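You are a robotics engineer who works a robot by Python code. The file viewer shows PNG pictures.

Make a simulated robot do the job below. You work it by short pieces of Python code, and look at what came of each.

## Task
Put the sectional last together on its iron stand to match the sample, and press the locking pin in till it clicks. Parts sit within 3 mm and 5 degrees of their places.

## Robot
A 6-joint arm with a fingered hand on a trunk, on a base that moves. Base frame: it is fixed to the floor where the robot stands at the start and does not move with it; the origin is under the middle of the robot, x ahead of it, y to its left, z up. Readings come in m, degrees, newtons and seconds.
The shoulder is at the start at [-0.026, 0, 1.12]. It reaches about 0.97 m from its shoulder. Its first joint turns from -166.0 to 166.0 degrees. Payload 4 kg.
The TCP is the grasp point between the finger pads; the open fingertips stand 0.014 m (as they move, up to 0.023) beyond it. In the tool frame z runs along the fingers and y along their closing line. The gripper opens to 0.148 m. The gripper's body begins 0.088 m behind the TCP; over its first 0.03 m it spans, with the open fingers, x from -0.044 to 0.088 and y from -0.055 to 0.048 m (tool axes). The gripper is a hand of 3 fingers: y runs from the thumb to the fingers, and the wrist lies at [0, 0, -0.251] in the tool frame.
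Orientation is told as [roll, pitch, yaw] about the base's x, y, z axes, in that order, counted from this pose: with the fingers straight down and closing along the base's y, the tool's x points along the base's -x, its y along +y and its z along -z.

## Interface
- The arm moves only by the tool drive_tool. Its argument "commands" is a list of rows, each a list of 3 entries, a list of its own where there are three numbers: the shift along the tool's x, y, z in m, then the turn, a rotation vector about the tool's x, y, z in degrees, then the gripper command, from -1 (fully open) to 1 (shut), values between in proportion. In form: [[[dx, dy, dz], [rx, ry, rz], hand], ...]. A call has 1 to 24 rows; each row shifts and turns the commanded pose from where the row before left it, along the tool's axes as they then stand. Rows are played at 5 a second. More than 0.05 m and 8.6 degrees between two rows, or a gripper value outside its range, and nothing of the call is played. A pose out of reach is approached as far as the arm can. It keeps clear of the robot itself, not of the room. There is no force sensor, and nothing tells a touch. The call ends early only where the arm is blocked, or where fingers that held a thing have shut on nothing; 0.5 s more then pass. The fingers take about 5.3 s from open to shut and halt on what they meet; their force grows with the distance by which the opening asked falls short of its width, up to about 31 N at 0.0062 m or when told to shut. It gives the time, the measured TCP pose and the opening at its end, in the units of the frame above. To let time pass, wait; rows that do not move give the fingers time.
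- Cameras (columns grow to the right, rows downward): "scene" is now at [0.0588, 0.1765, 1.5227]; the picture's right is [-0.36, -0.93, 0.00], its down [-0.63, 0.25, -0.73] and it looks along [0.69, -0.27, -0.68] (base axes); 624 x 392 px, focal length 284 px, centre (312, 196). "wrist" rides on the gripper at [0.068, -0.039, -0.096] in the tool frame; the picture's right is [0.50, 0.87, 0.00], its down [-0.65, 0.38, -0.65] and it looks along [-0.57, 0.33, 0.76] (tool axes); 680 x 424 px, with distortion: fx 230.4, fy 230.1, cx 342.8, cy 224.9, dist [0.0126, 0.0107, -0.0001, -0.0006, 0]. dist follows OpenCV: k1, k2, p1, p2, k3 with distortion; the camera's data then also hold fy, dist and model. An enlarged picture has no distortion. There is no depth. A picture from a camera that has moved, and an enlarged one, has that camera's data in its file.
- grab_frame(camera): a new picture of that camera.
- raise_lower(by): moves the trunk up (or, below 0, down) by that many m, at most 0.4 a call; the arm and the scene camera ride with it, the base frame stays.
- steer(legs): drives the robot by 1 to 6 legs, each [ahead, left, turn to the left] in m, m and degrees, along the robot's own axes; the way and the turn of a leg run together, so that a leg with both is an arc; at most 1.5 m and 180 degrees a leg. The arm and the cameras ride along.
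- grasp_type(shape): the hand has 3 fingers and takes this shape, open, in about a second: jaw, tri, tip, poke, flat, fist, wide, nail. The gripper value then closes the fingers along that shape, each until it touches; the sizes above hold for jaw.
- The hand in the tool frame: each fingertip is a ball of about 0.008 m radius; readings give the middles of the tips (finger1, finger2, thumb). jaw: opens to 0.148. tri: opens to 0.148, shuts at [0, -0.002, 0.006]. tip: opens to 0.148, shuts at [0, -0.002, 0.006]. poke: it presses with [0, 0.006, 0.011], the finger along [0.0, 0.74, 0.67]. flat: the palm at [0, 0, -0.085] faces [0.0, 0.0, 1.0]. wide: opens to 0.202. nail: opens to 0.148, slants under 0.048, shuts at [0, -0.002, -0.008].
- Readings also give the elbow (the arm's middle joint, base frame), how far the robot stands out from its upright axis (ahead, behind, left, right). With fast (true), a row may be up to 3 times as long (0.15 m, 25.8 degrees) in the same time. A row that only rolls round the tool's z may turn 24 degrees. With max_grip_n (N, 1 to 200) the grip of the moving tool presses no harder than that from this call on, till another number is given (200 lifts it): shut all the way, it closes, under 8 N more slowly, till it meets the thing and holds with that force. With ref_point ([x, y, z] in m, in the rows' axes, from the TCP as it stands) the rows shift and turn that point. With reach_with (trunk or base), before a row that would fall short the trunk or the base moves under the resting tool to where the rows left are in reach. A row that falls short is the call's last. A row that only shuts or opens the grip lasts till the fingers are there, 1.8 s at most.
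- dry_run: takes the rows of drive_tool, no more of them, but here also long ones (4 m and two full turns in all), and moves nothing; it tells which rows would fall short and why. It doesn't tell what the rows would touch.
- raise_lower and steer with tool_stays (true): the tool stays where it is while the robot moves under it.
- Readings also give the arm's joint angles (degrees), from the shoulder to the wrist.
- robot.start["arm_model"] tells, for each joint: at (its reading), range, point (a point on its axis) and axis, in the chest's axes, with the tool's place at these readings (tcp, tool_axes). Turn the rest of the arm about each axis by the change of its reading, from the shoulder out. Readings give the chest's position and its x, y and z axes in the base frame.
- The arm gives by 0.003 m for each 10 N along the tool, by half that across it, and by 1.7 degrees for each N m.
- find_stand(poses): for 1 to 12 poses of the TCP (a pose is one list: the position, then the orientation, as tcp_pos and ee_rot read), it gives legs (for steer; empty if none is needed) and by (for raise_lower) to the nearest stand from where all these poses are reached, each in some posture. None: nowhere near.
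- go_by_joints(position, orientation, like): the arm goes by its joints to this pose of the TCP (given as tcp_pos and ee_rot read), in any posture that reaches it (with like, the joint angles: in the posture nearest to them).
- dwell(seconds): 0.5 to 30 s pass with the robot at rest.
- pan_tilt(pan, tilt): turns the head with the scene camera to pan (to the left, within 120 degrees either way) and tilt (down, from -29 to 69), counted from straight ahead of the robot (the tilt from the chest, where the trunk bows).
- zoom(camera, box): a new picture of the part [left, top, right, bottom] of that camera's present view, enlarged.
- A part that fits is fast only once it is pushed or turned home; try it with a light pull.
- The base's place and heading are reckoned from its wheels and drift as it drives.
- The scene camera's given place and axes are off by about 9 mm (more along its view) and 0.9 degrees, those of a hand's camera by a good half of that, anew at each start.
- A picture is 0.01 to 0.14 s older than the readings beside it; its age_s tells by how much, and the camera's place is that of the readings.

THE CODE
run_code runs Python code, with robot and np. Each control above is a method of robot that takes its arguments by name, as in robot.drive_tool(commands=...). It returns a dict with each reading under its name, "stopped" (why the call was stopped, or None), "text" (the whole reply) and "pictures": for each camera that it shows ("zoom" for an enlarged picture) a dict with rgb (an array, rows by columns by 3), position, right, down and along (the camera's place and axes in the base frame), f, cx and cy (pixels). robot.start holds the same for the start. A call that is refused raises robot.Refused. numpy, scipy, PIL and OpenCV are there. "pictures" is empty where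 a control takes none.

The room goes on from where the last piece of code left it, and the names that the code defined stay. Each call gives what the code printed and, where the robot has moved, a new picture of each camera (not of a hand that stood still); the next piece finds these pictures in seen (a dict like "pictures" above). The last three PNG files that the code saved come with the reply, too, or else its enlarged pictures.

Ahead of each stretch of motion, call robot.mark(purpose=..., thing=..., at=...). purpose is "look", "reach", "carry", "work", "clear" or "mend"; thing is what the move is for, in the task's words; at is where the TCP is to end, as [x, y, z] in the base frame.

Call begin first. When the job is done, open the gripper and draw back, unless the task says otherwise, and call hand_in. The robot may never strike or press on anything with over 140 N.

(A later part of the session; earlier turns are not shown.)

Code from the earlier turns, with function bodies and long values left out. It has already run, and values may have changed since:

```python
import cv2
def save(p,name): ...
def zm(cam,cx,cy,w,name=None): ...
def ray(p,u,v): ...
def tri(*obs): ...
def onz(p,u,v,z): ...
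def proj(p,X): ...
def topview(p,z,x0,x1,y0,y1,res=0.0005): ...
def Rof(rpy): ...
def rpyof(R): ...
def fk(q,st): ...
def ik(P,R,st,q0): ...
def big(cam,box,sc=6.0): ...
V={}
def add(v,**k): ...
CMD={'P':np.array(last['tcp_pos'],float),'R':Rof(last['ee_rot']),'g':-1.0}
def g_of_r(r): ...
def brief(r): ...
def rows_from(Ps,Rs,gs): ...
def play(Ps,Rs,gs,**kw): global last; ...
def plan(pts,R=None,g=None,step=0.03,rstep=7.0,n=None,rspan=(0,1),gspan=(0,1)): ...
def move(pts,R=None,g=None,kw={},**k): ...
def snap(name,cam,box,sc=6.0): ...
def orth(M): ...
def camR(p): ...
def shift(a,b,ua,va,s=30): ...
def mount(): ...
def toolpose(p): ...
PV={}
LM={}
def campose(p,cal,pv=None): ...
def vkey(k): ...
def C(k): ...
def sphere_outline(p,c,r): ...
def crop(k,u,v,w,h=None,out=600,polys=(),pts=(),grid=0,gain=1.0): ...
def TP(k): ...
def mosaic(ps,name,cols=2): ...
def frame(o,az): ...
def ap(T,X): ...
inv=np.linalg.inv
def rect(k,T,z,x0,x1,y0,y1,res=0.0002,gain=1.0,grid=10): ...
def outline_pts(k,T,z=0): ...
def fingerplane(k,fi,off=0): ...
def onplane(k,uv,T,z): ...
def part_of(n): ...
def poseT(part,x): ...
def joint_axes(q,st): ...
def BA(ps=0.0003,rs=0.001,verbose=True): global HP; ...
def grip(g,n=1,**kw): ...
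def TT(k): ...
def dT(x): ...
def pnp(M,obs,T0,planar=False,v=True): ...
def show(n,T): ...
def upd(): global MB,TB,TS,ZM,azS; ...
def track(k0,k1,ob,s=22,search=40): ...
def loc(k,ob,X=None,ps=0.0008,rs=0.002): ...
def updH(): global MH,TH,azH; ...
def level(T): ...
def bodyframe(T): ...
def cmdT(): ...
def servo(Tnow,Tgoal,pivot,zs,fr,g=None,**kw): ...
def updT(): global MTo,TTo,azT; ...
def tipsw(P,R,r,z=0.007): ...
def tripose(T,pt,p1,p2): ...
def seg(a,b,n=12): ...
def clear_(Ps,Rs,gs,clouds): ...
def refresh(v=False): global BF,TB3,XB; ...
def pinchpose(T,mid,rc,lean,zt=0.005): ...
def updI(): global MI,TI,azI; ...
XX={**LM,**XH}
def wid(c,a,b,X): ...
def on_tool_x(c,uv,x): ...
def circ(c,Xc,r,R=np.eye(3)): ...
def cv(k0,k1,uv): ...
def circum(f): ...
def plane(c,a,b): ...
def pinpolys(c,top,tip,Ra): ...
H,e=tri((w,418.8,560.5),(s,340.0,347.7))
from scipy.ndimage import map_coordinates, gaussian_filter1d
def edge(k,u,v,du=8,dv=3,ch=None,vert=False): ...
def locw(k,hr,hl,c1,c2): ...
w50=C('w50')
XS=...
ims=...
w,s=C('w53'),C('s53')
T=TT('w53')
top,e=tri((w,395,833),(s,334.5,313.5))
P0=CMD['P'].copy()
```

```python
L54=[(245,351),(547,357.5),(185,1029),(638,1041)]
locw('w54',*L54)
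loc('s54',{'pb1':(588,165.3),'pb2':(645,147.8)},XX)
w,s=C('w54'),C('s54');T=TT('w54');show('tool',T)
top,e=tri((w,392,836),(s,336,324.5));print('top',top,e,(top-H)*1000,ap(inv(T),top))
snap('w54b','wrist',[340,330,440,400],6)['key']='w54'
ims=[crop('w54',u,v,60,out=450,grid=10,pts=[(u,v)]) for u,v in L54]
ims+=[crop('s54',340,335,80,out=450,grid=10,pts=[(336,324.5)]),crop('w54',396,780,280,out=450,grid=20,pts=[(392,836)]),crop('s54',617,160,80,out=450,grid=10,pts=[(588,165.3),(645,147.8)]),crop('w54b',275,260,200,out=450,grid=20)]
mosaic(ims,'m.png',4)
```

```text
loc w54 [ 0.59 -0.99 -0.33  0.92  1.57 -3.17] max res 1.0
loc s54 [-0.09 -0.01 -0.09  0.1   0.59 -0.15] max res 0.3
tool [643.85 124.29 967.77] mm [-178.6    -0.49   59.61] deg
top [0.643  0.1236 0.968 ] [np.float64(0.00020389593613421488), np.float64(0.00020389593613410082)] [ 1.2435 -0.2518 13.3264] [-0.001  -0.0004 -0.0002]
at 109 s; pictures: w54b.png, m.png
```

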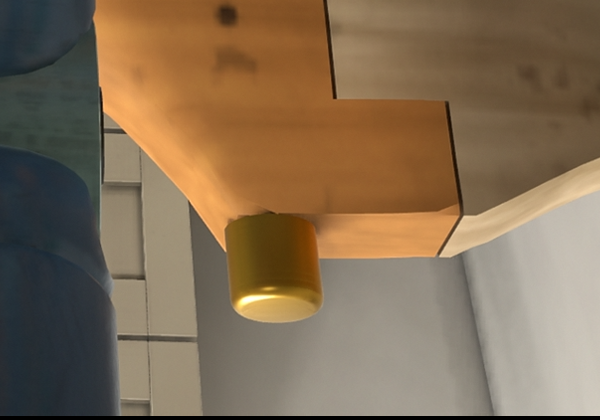

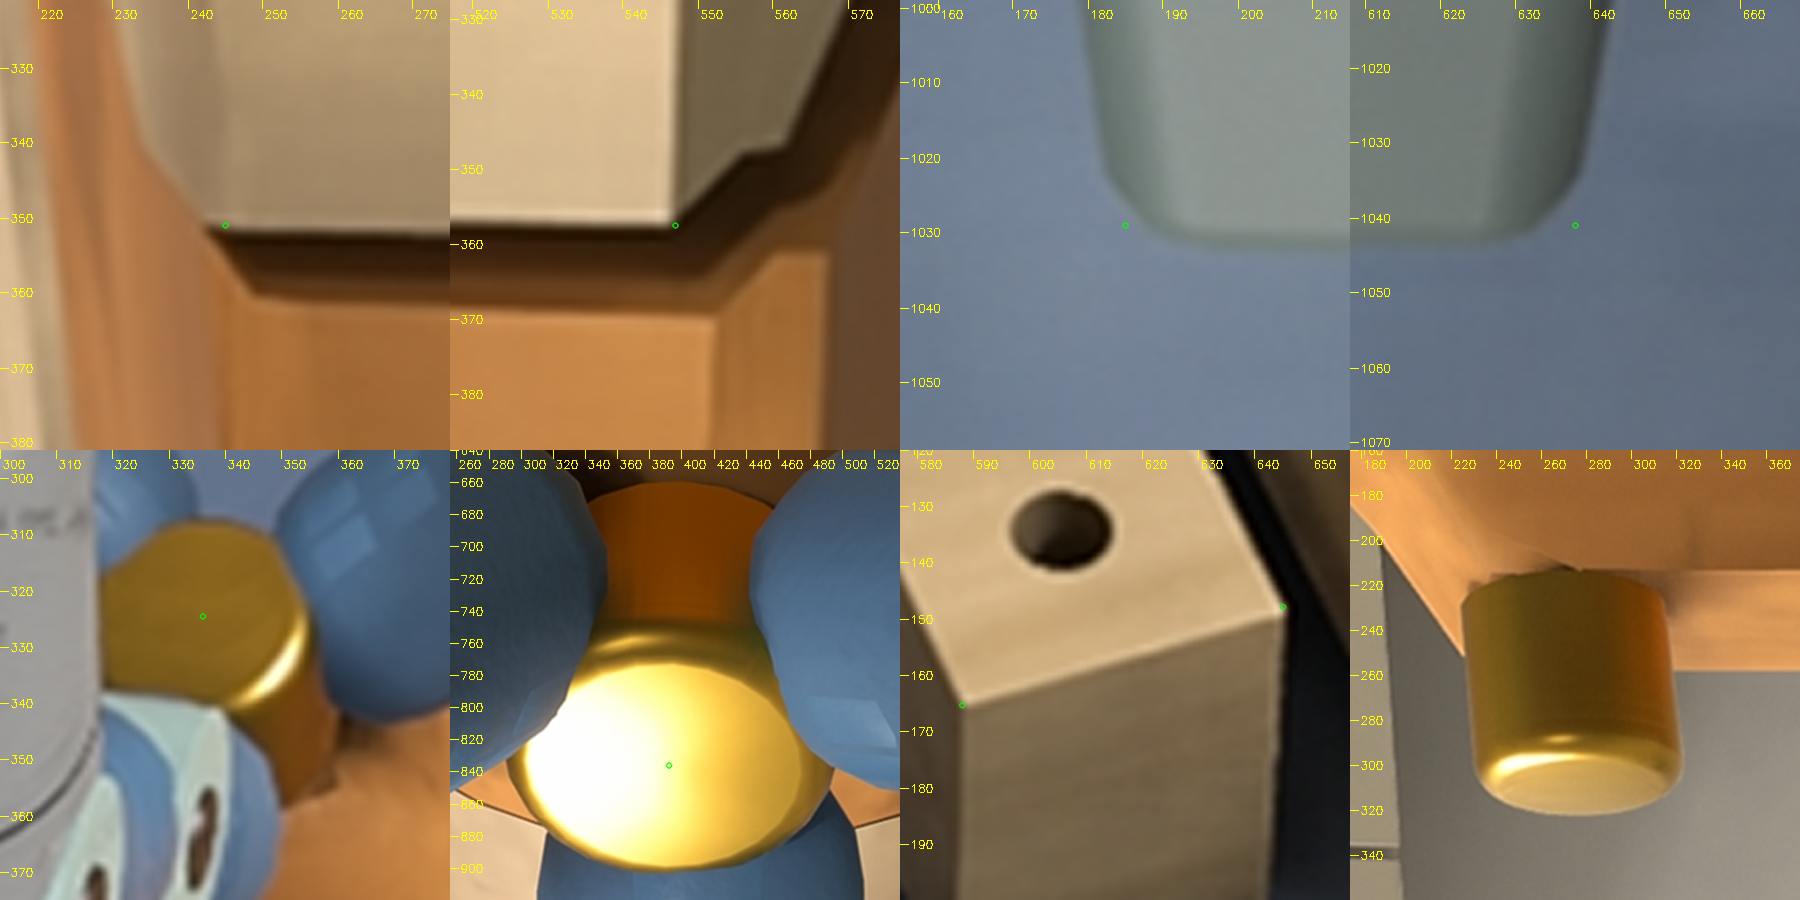

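```python
P0=CMD['P'].copy()
robot.mark(purpose='work',thing='locking pin',at=[P0[0],P0[1],0.9715])
play([[P0[0]-0.0002,P0[1],z] for z in(0.9625,0.9665,0.9695,0.9715)],[CMD['R']]*4,[CMD['g']]*4) if False else None
play([np.array([P0[0]-0.0002,P0[1],z]) for z in(0.9625,0.9665,0.9695,0.9715)],[CMD['R']]*4,[CMD['g']]*4)
snap('w55','wrist',[270,90,410,270],6)
snap('s55','scene',[220,215,335,324])['key']='w55'
```

```text
t 110.3 stopped None tcp [0.644, 0.1242, 0.9717] rot [-1.5, 0.2, -120.1] open 0.0182 q [-14.8, 19.3, 0.0, 107.7, -1.1, 46.4, 45.8]
 cmd [0.6423 0.1225 0.9715] [  -1.3679    0.4084 -120.0049]  meas-cmd mm [1.6713 1.694  0.2   ] chest [0.1582, 0.0009, 1.1252]
 tips [[0.0112, 0.0058, 0.0041], [-0.0111, 0.0061, 0.0039], [-0.0004, -0.0137, 0.0035]] r [0.0126 0.0127 0.0137]
at 110 s; pictures: scene, wrist, w55.png, s55.png
```

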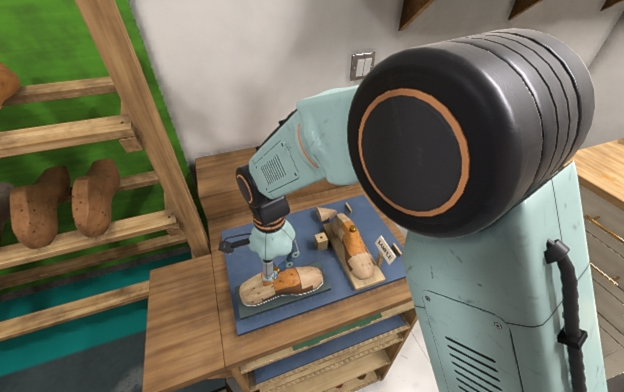

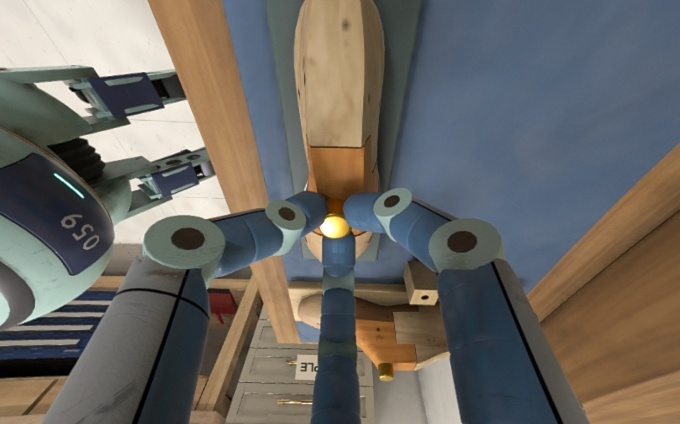

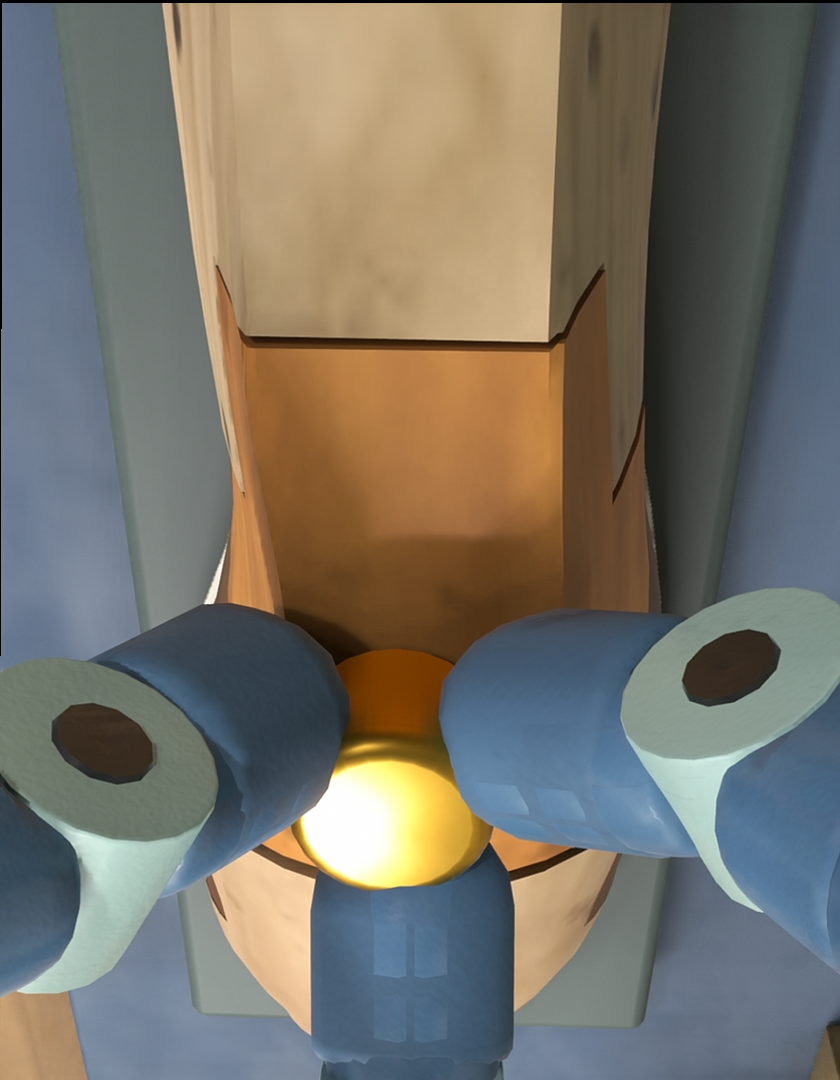

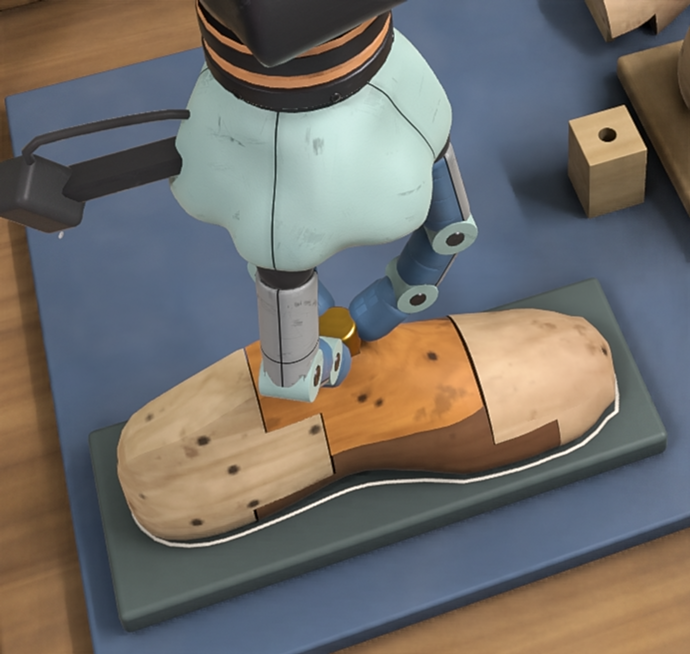

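```python
P0=CMD['P'].copy()
robot.mark(purpose='work',thing='locking pin',at=[P0[0],P0[1],0.967])
play([np.array([P0[0]-0.0003,P0[1],z]) for z in(0.9695,0.9665,0.9625,0.959,0.957)],[CMD['R']]*5,[CMD['g']]*5)
snap('w56','wrist',[270,90,410,270],6)
snap('s56','scene',[220,215,335,324])['key']='w56'
ims=[crop(k,410,620,480,640,out=800,grid=20,gain=1.3) for k in('w54','w56')]
mosaic(ims,'m.png',2)
```

```text
t 111.5 stopped None tcp [0.6427, 0.1229, 0.9662] rot [-1.2, 0.5, -120.1] open 0.018 q [-14.8, 19.6, 0.0, 108.1, -1.0, 45.2, 45.7]
 cmd [0.642  0.1225 0.957 ] [  -1.3679    0.4084 -120.0049]  meas-cmd mm [0.6713 0.394  9.2   ] chest [0.1568, 0.001, 1.1243]
 tips [[0.0111, 0.0059, 0.0028], [-0.0108, 0.0056, 0.0048], [-0.0004, -0.0137, 0.0035]] r [0.0126 0.0122 0.0137]
at 112 s; pictures: scene, wrist, w56.png, s56.png, m.png
```

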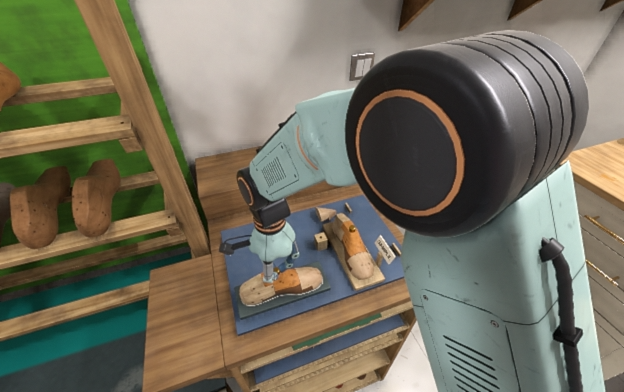

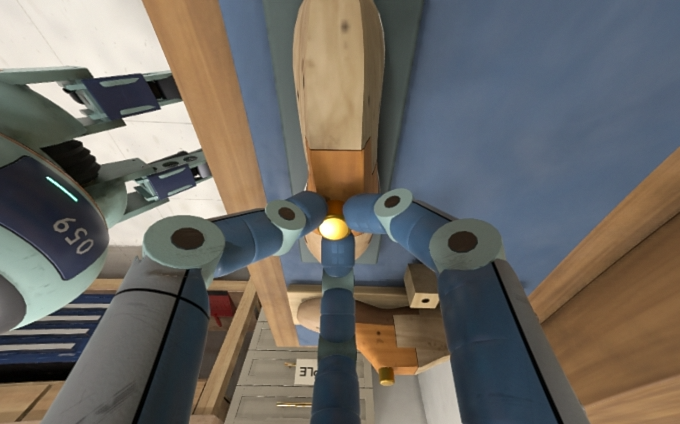

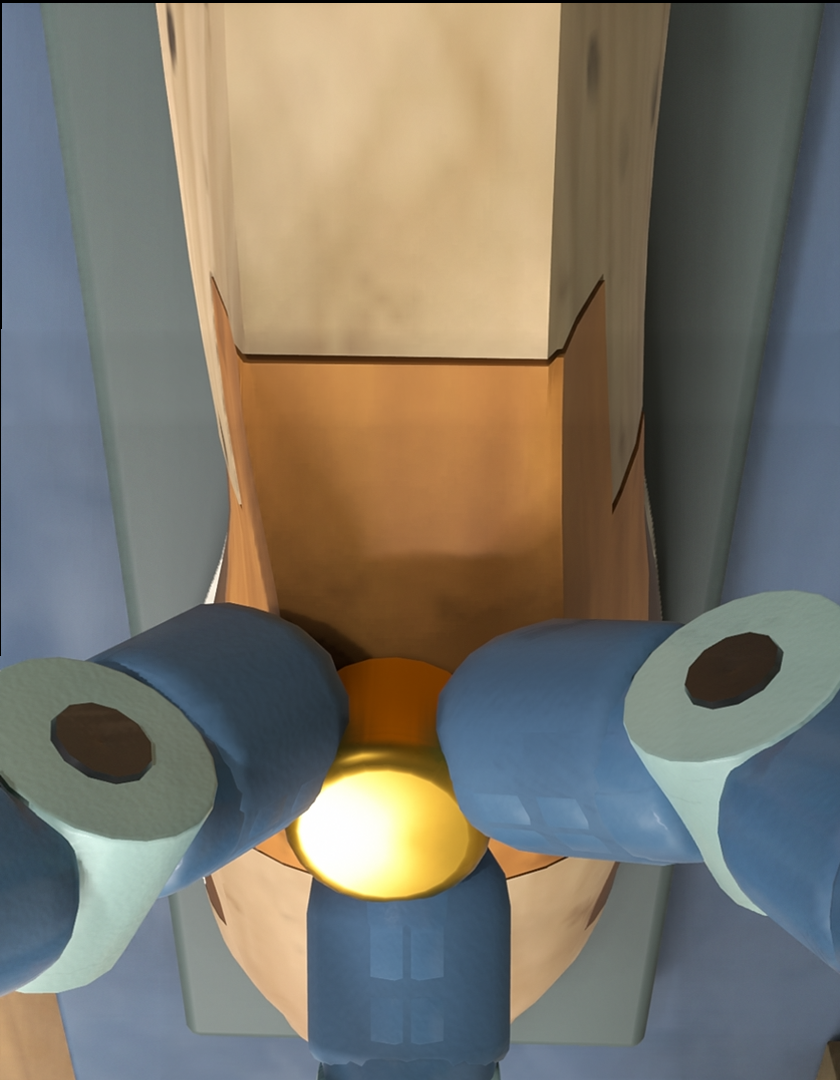

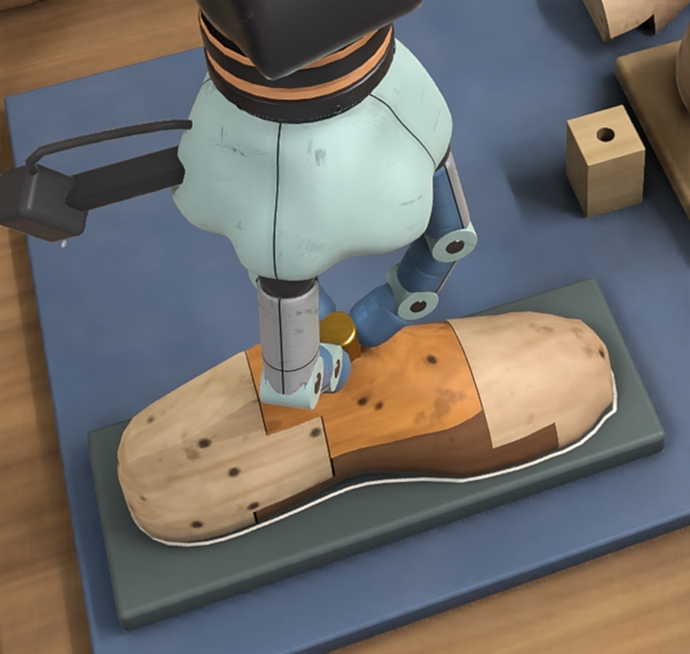

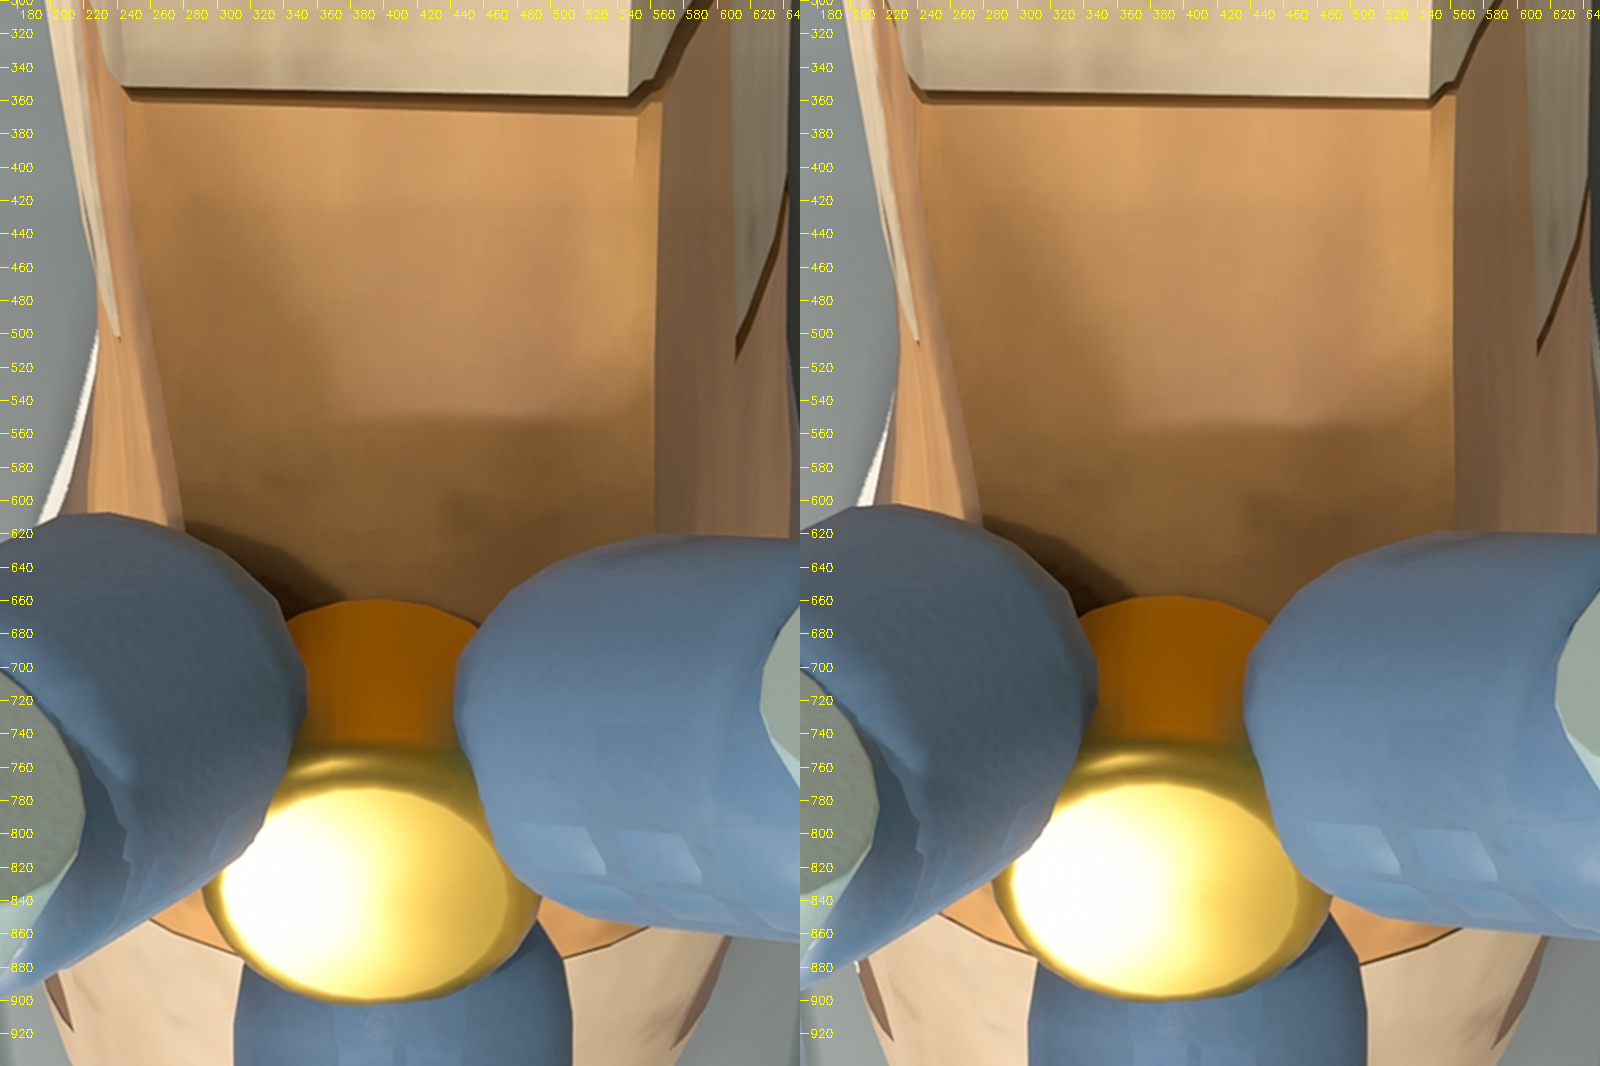

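```python
P0=CMD['P'].copy()
Pend=np.array([P0[0],P0[1],1.11])
robot.mark(purpose='clear',thing='locking pin',at=Pend.tolist())
zs=[0.962,0.9675,0.9675,0.970,0.979,0.996,1.022,1.052,1.080,1.100,1.110]
g1=g_of_r(0.026)
gs=[CMD['g'],CMD['g'],g1,g1,g1,0.2,-0.2,-0.6,-1,-1,-1]
play([np.array([P0[0],P0[1],z]) for z in zs],[CMD['R']]*len(zs),gs)
snap('w57','wrist',[270,5,410,200],6)
snap('s57','scene',[225,195,400,325],6)['key']='w57'
```

```text
t 114.7 stopped None tcp [0.6452, 0.1229, 1.1115] rot [-1.5, 0.3, -120.2] open 0.1471 q [-15.4, 9.2, 0.0, 97.3, -0.9, 66.8, 45.9]
 cmd [0.642  0.1225 1.11  ] [  -1.3679    0.4084 -120.0049]  meas-cmd mm [3.1713 0.394  1.5   ] chest [0.1582, 0.0007, 1.1241]
 tips [[0.0712, 0.0408, 0.0064], [-0.071, 0.0411, 0.0059], [0.0005, -0.082, 0.0062]] r [0.0821 0.082  0.082 ]
at 115 s; pictures: scene, wrist, w57.png, s57.png
```

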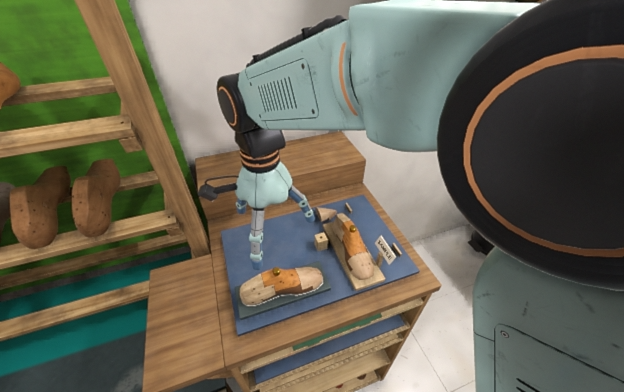

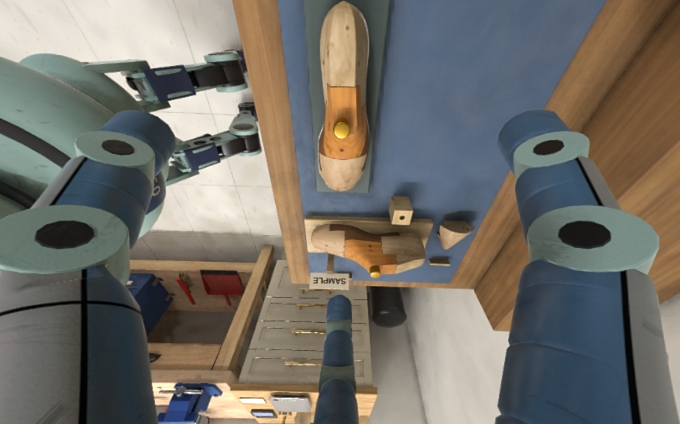

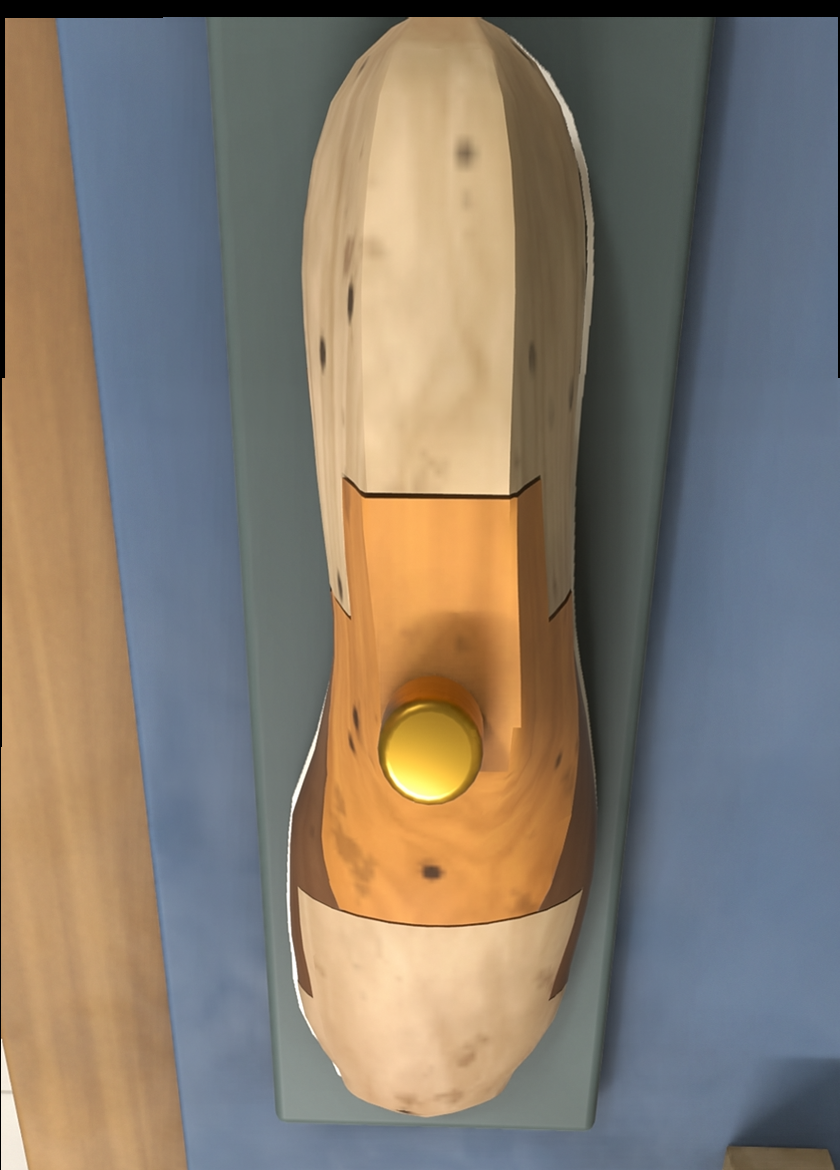

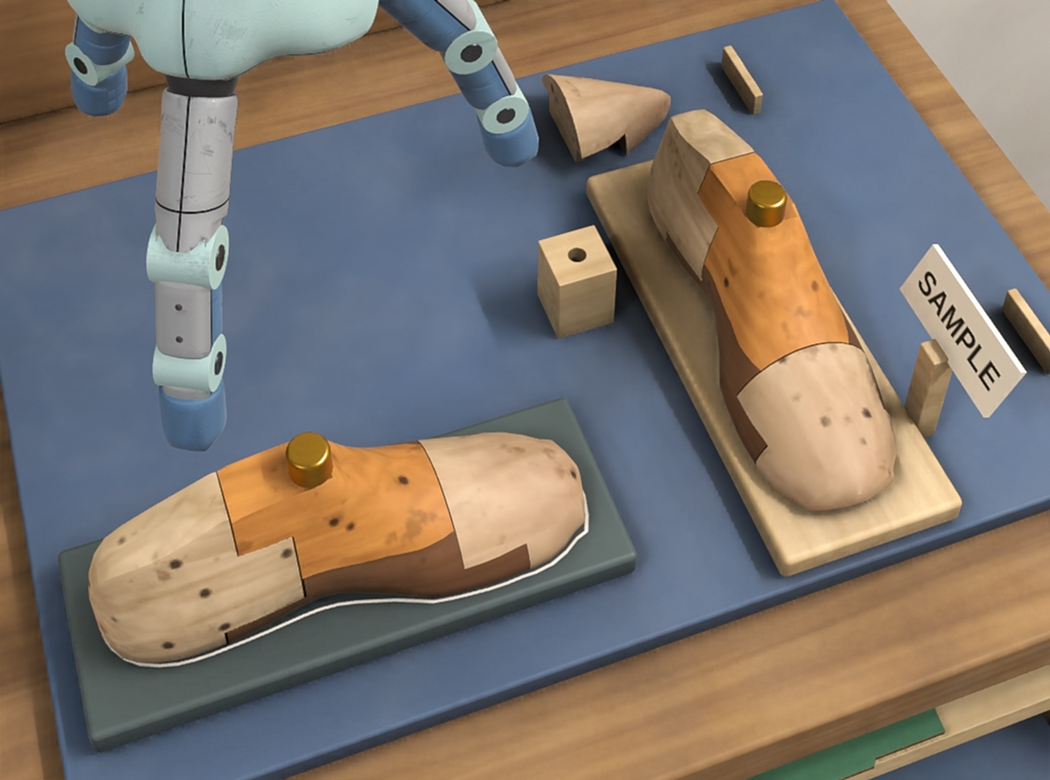

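```python
loc('w57',{'sc1':(279,1118),'sc2':(592,1128)},XS)
w=C('w57')
loc('s57',{'pb1':(559,285.5),'pb2':(616,268)},XX);s=C('s57')
# stand's long edges and heading
eL=[onz(w,edge('w57',u,v,8,3),v,0.8835) for u,v in[(211,100),(236,500),(268,1000)]]
eR=[onz(w,edge('w57',u,v,8,3),v,0.8835) for u,v in[(706,100),(663,500),(609,1000)]]
print(np.round(eL,4),np.round(eR,4))
yw=[np.degrees(np.arctan2(e[2][1]-e[0][1],e[2][0]-e[0][0])) for e in(eL,eR)];print('stand heading',yw,'seated heading -91.17')
# shift of marks since before the pin went in (same camera, s51 -> s57)
a=cv2.cvtColor(V['s51']['rgb'],cv2.COLOR_RGB2GRAY);b=cv2.cvtColor(V['s57']['rgb'],cv2.COLOR_RGB2GRAY)
def sh(u,v,h=12):
    U,Vv=np.round(cv('s51','s57',(u,v))).astype(int)
    A=cv2.resize(a[v-h:v+h,u-h:u+h],None,fx=5,fy=5,interpolation=cv2.INTER_CUBIC);B=cv2.resize(b[Vv-h-7:Vv+h+7,U-h-7:U+h+7],None,fx=5,fy=5,interpolation=cv2.INTER_CUBIC)
    m=cv2.matchTemplate(B,A,cv2.TM_CCOEFF_NORMED);y,x=np.unravel_index(m.argmax(),m.shape);return np.array([x/5-7,y/5-7])
ref=np.mean([sh(*p) for p in[(92,433),(597,282),(663,440),(126,625)]],0);print('ref',ref)
s51=C('s51')
for nm,p,z in[('heel rear',(196,522),0.904),('heel',(204,441),0.93),('heel front',(316,431),0.93),('instep',(432,361),0.928),('body step',(556,428),0.90),('toe',(604,357),0.903)]:
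    d=sh(*p)-ref;X0=onz(s51,*p,z);print(nm,np.round(X0,3),np.round((onz(s51,*(p+d),z)-X0)*1000,2))
print('pin top',tri((w,430.5,752),(s,308,449)))
print('heel top corner',onz(w,363,492,0.955),onz(w,510,494,0.955),XS['h_topR'],XS['h_topL'])
mosaic([crop('s57',308,460,110,out=600,pts=[(308,449)]),crop('s57',766,203,110,out=600),crop('s57',200,600,260,out=600),crop('s57',500,520,260,out=600)],'m.png',2)
```

```text
loc w57 [-0.35  0.09  0.7  -0.66  1.17  0.22] max res 1.3
loc s57 [-0.09 -0.01 -0.08  0.08  0.57 -0.16] max res 0.3
[[0.6022 0.2046 0.8835]
 [0.6007 0.1454 0.8835]
 [0.5979 0.0373 0.8835]] [[0.6855 0.2041 0.8835]
 [0.6839 0.1452 0.8835]
 [0.6811 0.0378 0.8835]]
stand heading [np.float64(-91.49155235400877), np.float64(-91.52713971153572)] seated heading -91.17
ref [-0.3  0.2]
heel rear [0.621 0.192 0.904] [-1.32 -0.29  0.  ]
heel [0.637 0.181 0.93 ] [-1.33 -0.2   0.  ]
heel front [0.626 0.14  0.93 ] [-0.96 -0.17  0.  ]
instep [0.64  0.089 0.928] [0.59 0.01 0.  ]
body step [0.61  0.048 0.9  ] [ 1.1  -0.82  0.  ]
toe [0.631 0.018 0.903] [ 1.97 -0.14  0.  ]
pin top (array([0.6413, 0.1239, 0.9676]), [np.float64(3.3433608361631745e-05), np.float64(3.343360836166779e-05)])
heel top corner [0.631  0.1582 0.955 ] [0.6532 0.1579 0.955 ] [0.633  0.1584 0.955 ] [0.6548 0.1578 0.955 ]
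at 115 s; pictures: m.png
```

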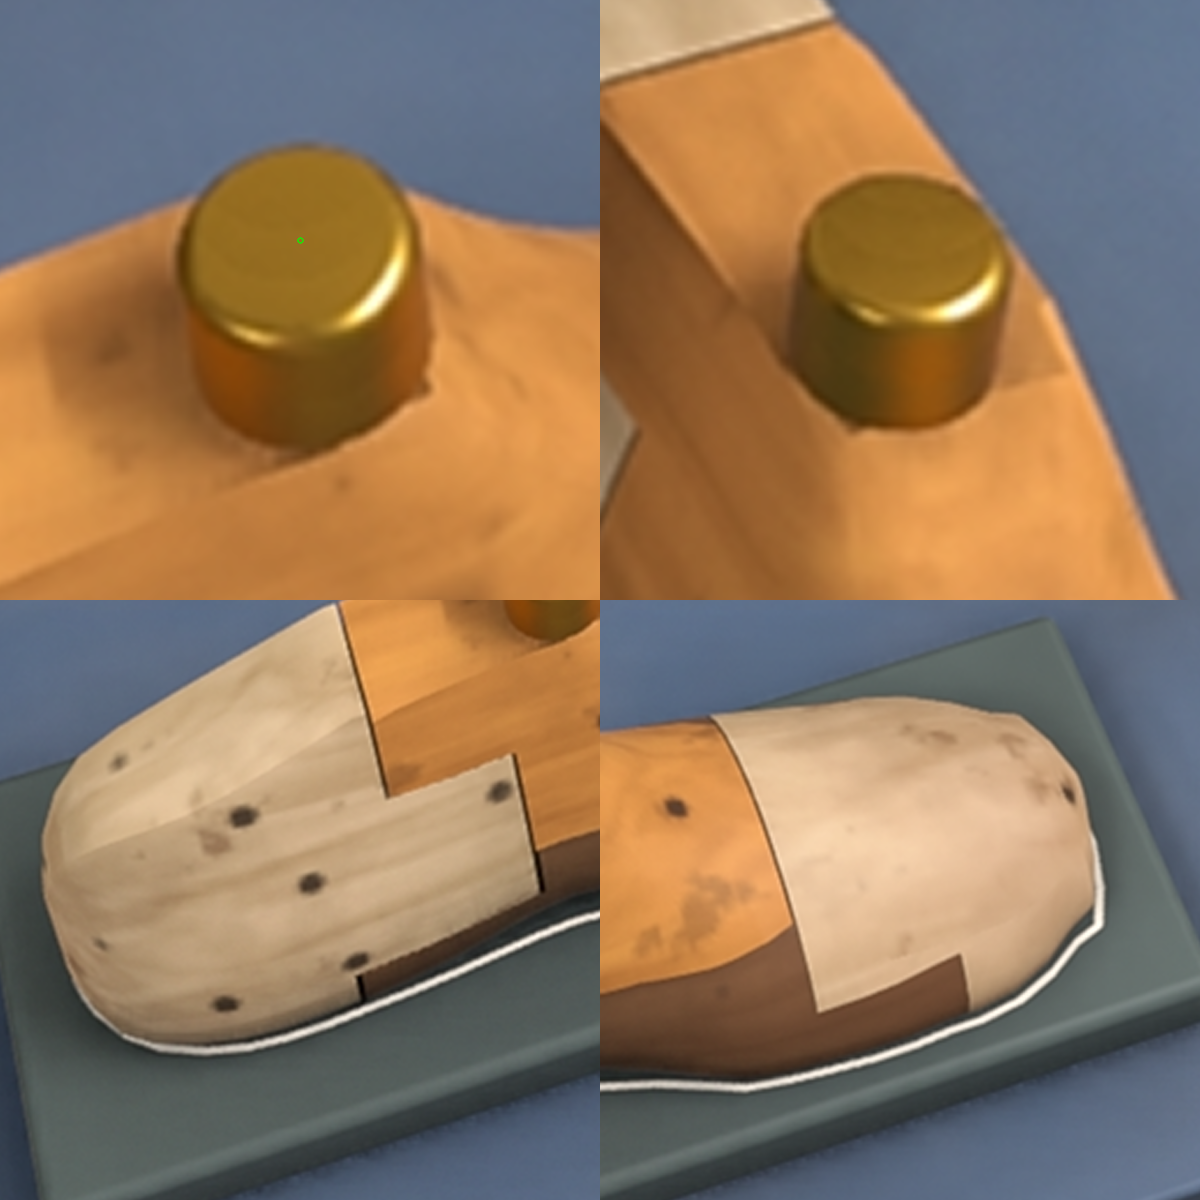

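```python
SF=frame([0.6426,0.1236,0.8844],-91.5)
show('SF',SF)
def rectT(k,T,z,xr,yr,s=4000):
    c=C(k);xs=np.arange(xr[0],xr[1],1/s);ys=np.arange(yr[1],yr[0],-1/s)
    X,Y=np.meshgrid(xs,ys);P=ap(T,np.c_[X.ravel(),Y.ravel(),np.full(X.size,z)])
    uv=proj(c,P).astype(np.float32);uv[(P-c['position'])@c['along']<0.01]=-10
    im=cv2.remap(c['rgb'],uv[:,0].reshape(X.shape),uv[:,1].reshape(X.shape),cv2.INTER_CUBIC)
    cv2.putText(im,k,(5,20),0,0.7,(255,255,0),2);return im
ims=[rectT(k,SF,0,(-0.125,0.14),(-0.05,0.05),2200) for k in['w1','w1f','w2','w3','w3b','w4f','s2','s3','w10','w11','w12','w18','w25','w26','w35','w36','w47','w57']]
mosaic(ims,'m.png',3)
```

```text
SF [642.6 123.6 884.4] mm [  0.    0.  -91.5] deg
at 115 s; pictures: m.png
```

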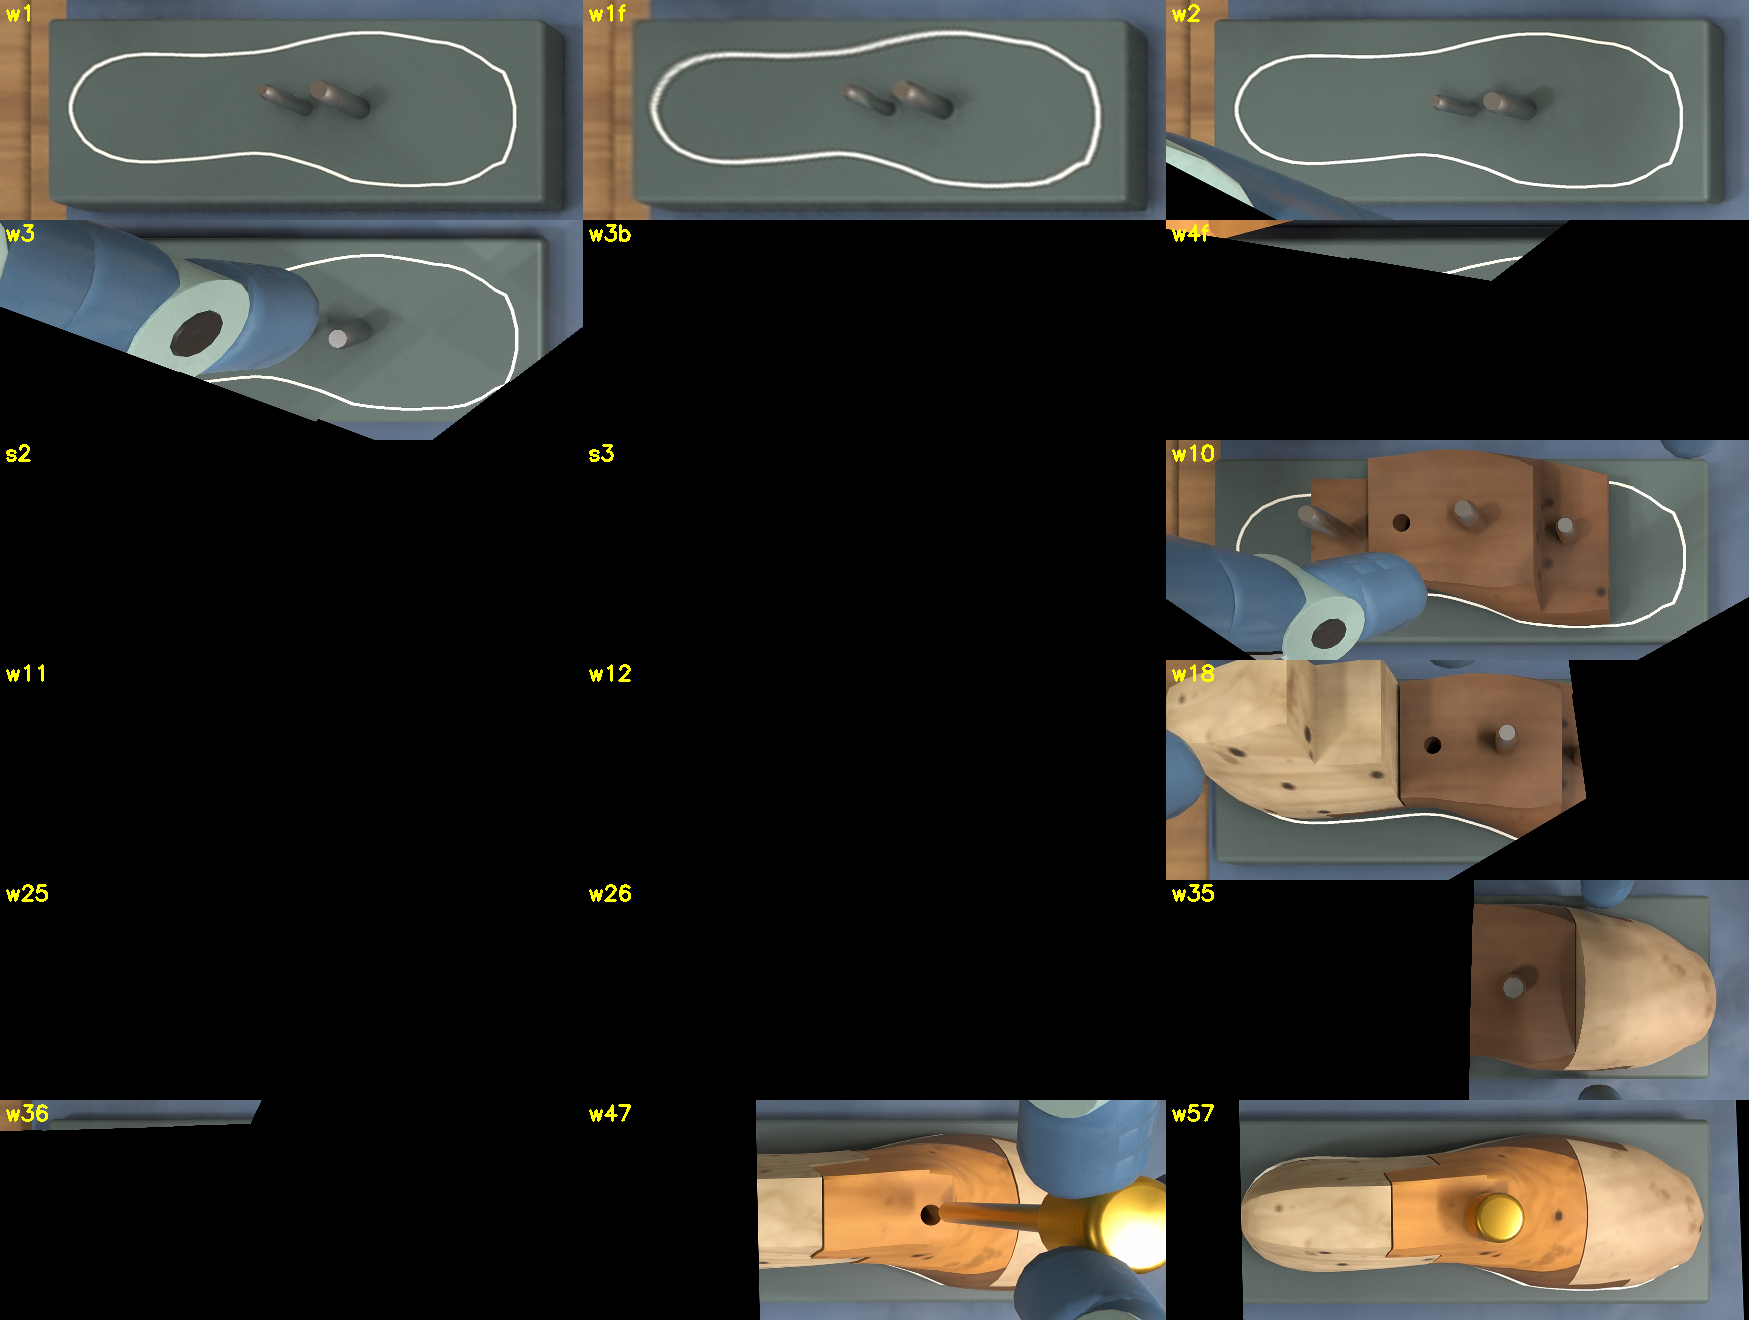

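```python
S=6000;xr=(-0.11,0.13);yr=(-0.048,0.048)
A=rectT('w2',SF,0,xr,yr,S);B0=rectT('w57',SF,0,xr,yr,S)
def white_y(im,x,y0,y1):
    c=int((x-xr[0])*S);r0,r1=int((yr[1]-y1)*S),int((yr[1]-y0)*S)
    p=im[r0:r1,c-2:c+3].min(2).mean(1);w_=np.clip(p-(p.max()+np.median(p))/2,0,None)
    return round((yr[1]-(r0+(w_*np.arange(len(p))).sum()/w_.sum())/S)*1000,2)
for x in(-0.085,-0.075,-0.06,-0.045,-0.03,0.03,0.05,0.07,0.09):
    print(x,white_y(A,x,0.008,0.039),white_y(A,x,-0.039,-0.008))
def stand_edges(im,x):
    c=int((x-xr[0])*S);p=im[:,c-10:c+10].astype(float).mean(1);q=(p[:,2]-p[:,1])/(p.sum(1)+1);g=gaussian_filter1d(q,2,order=1)
    n=int(0.011*S);return [round((yr[1]-r/S)*1000,2) for r in(np.argmin(g[:n]),len(g)-n+np.argmax(g[-n:]))]
for k in('w1','w2','w10','w57'):
    im=rectT(k,SF,-0.001,xr,yr,S);print(k,[stand_edges(im,x) for x in(-0.085,0,0.11)])
mask=(A.min(2)>200)
outs=[]
for z in(0,0.018,0.0706):
    B=rectT('w57',SF,z,xr,yr,S)
    cs,_=cv2.findContours(mask.astype(np.uint8),cv2.RETR_LIST,cv2.CHAIN_APPROX_NONE);cv2.drawContours(B,cs,-1,(255,0,0),1)
    cv2.line(B,(0,int(yr[1]*S)),(B.shape[1],int(yr[1]*S)),(0,255,0),1);outs.append(B)
mosaic(outs,'m.png',1)
Si=inv(SF)
print('pegs',ap(Si,LM['bigpeg'])*1000,ap(Si,LM['smallpeg'])*1000)
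for nm,uv,z in[('h_topR',(363,492),0.955),('h_topL',(510,494),0.955),('pin',(430.5,752),0.9677),('b_fstepR',(337,910),0.9135),('b_fstepL',(541,913),0.9135)]: print(nm,ap(Si,onz(w,*uv,z))*1000)
```

```text
-0.085 16.39 -15.77
-0.075 22.24 -21.56
-0.06 24.83 -24.09
-0.045 24.6 -23.39
-0.03 24.46 -22.15
0.03 33.89 -30.5
0.05 34.55 -34.3
0.07 31.23 -34.42
0.09 25.46 -31.11
w1 [[np.float64(42.17), np.float64(-45.33)], [np.float64(42.33), np.float64(-45.33)], [np.float64(42.33), np.float64(-45.33)]]
w2 [[np.float64(41.83), np.float64(-44.0)], [np.float64(42.0), np.float64(-42.67)], [np.float64(42.17), np.float64(-42.5)]]
w10 [[np.float64(42.17), np.float64(-47.33)], [np.float64(46.5), np.float64(-42.83)], [np.float64(42.33), np.float64(-39.0)]]
w57 [[np.float64(41.5), np.float64(-42.5)], [np.float64(41.5), np.float64(-42.5)], [np.float64(41.5), np.float64(-42.5)]]
pegs [39.5728 -0.0667 16.4155] [15.753   0.1224 16.0098]
h_topR [-34.2508 -12.5326  70.6   ]
h_topL [-34.5304   9.7404  70.6   ]
pin [-0.3337 -1.3477 83.3   ]
b_fstepR [ 50.4268 -21.9856  29.1   ]
b_fstepL [49.7429 21.6319 29.1   ]
at 115 s; pictures: m.png
```

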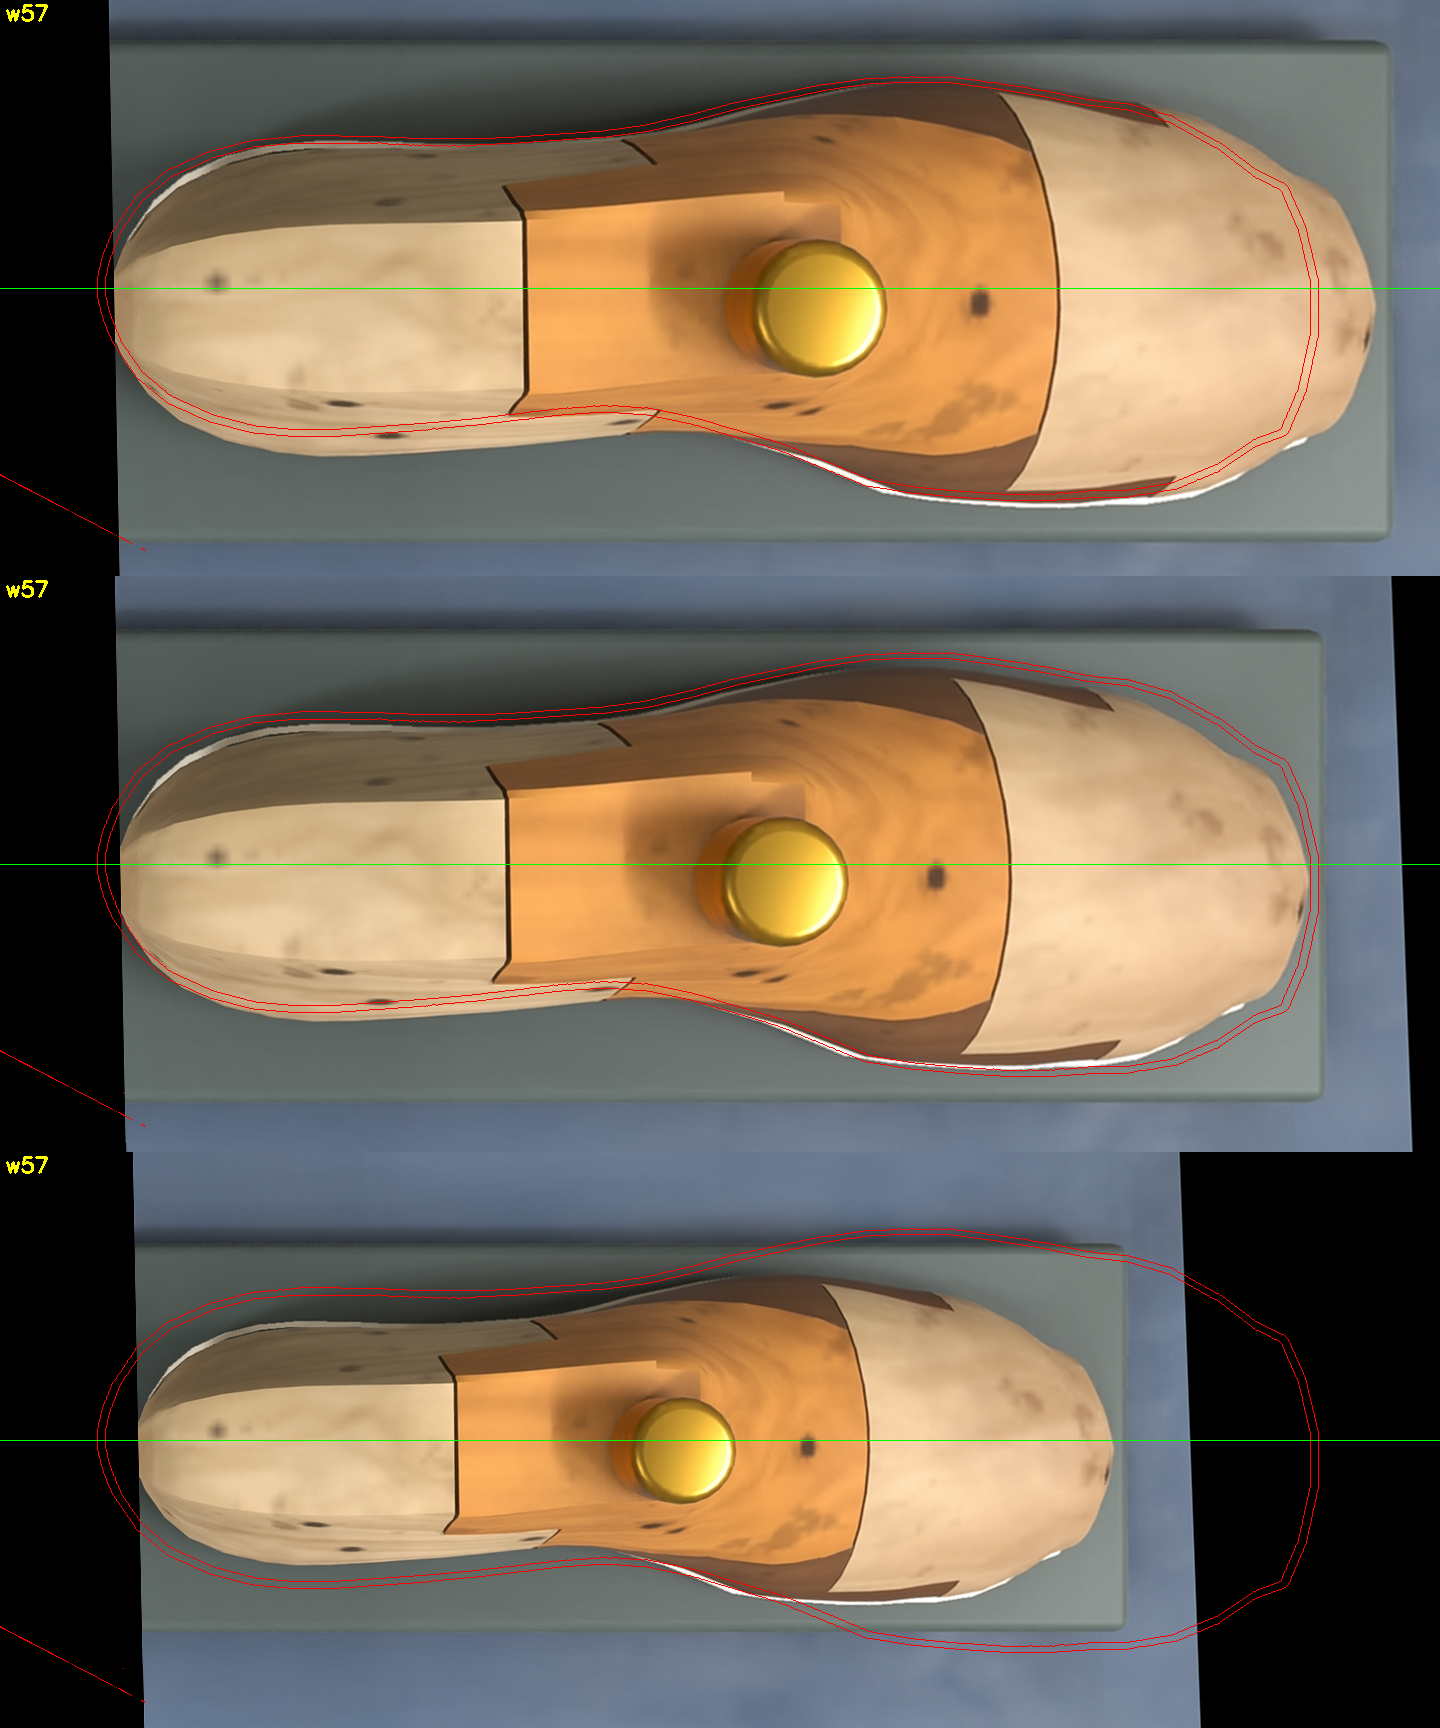

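Request:
hand_in()

```text
Handed in.
```

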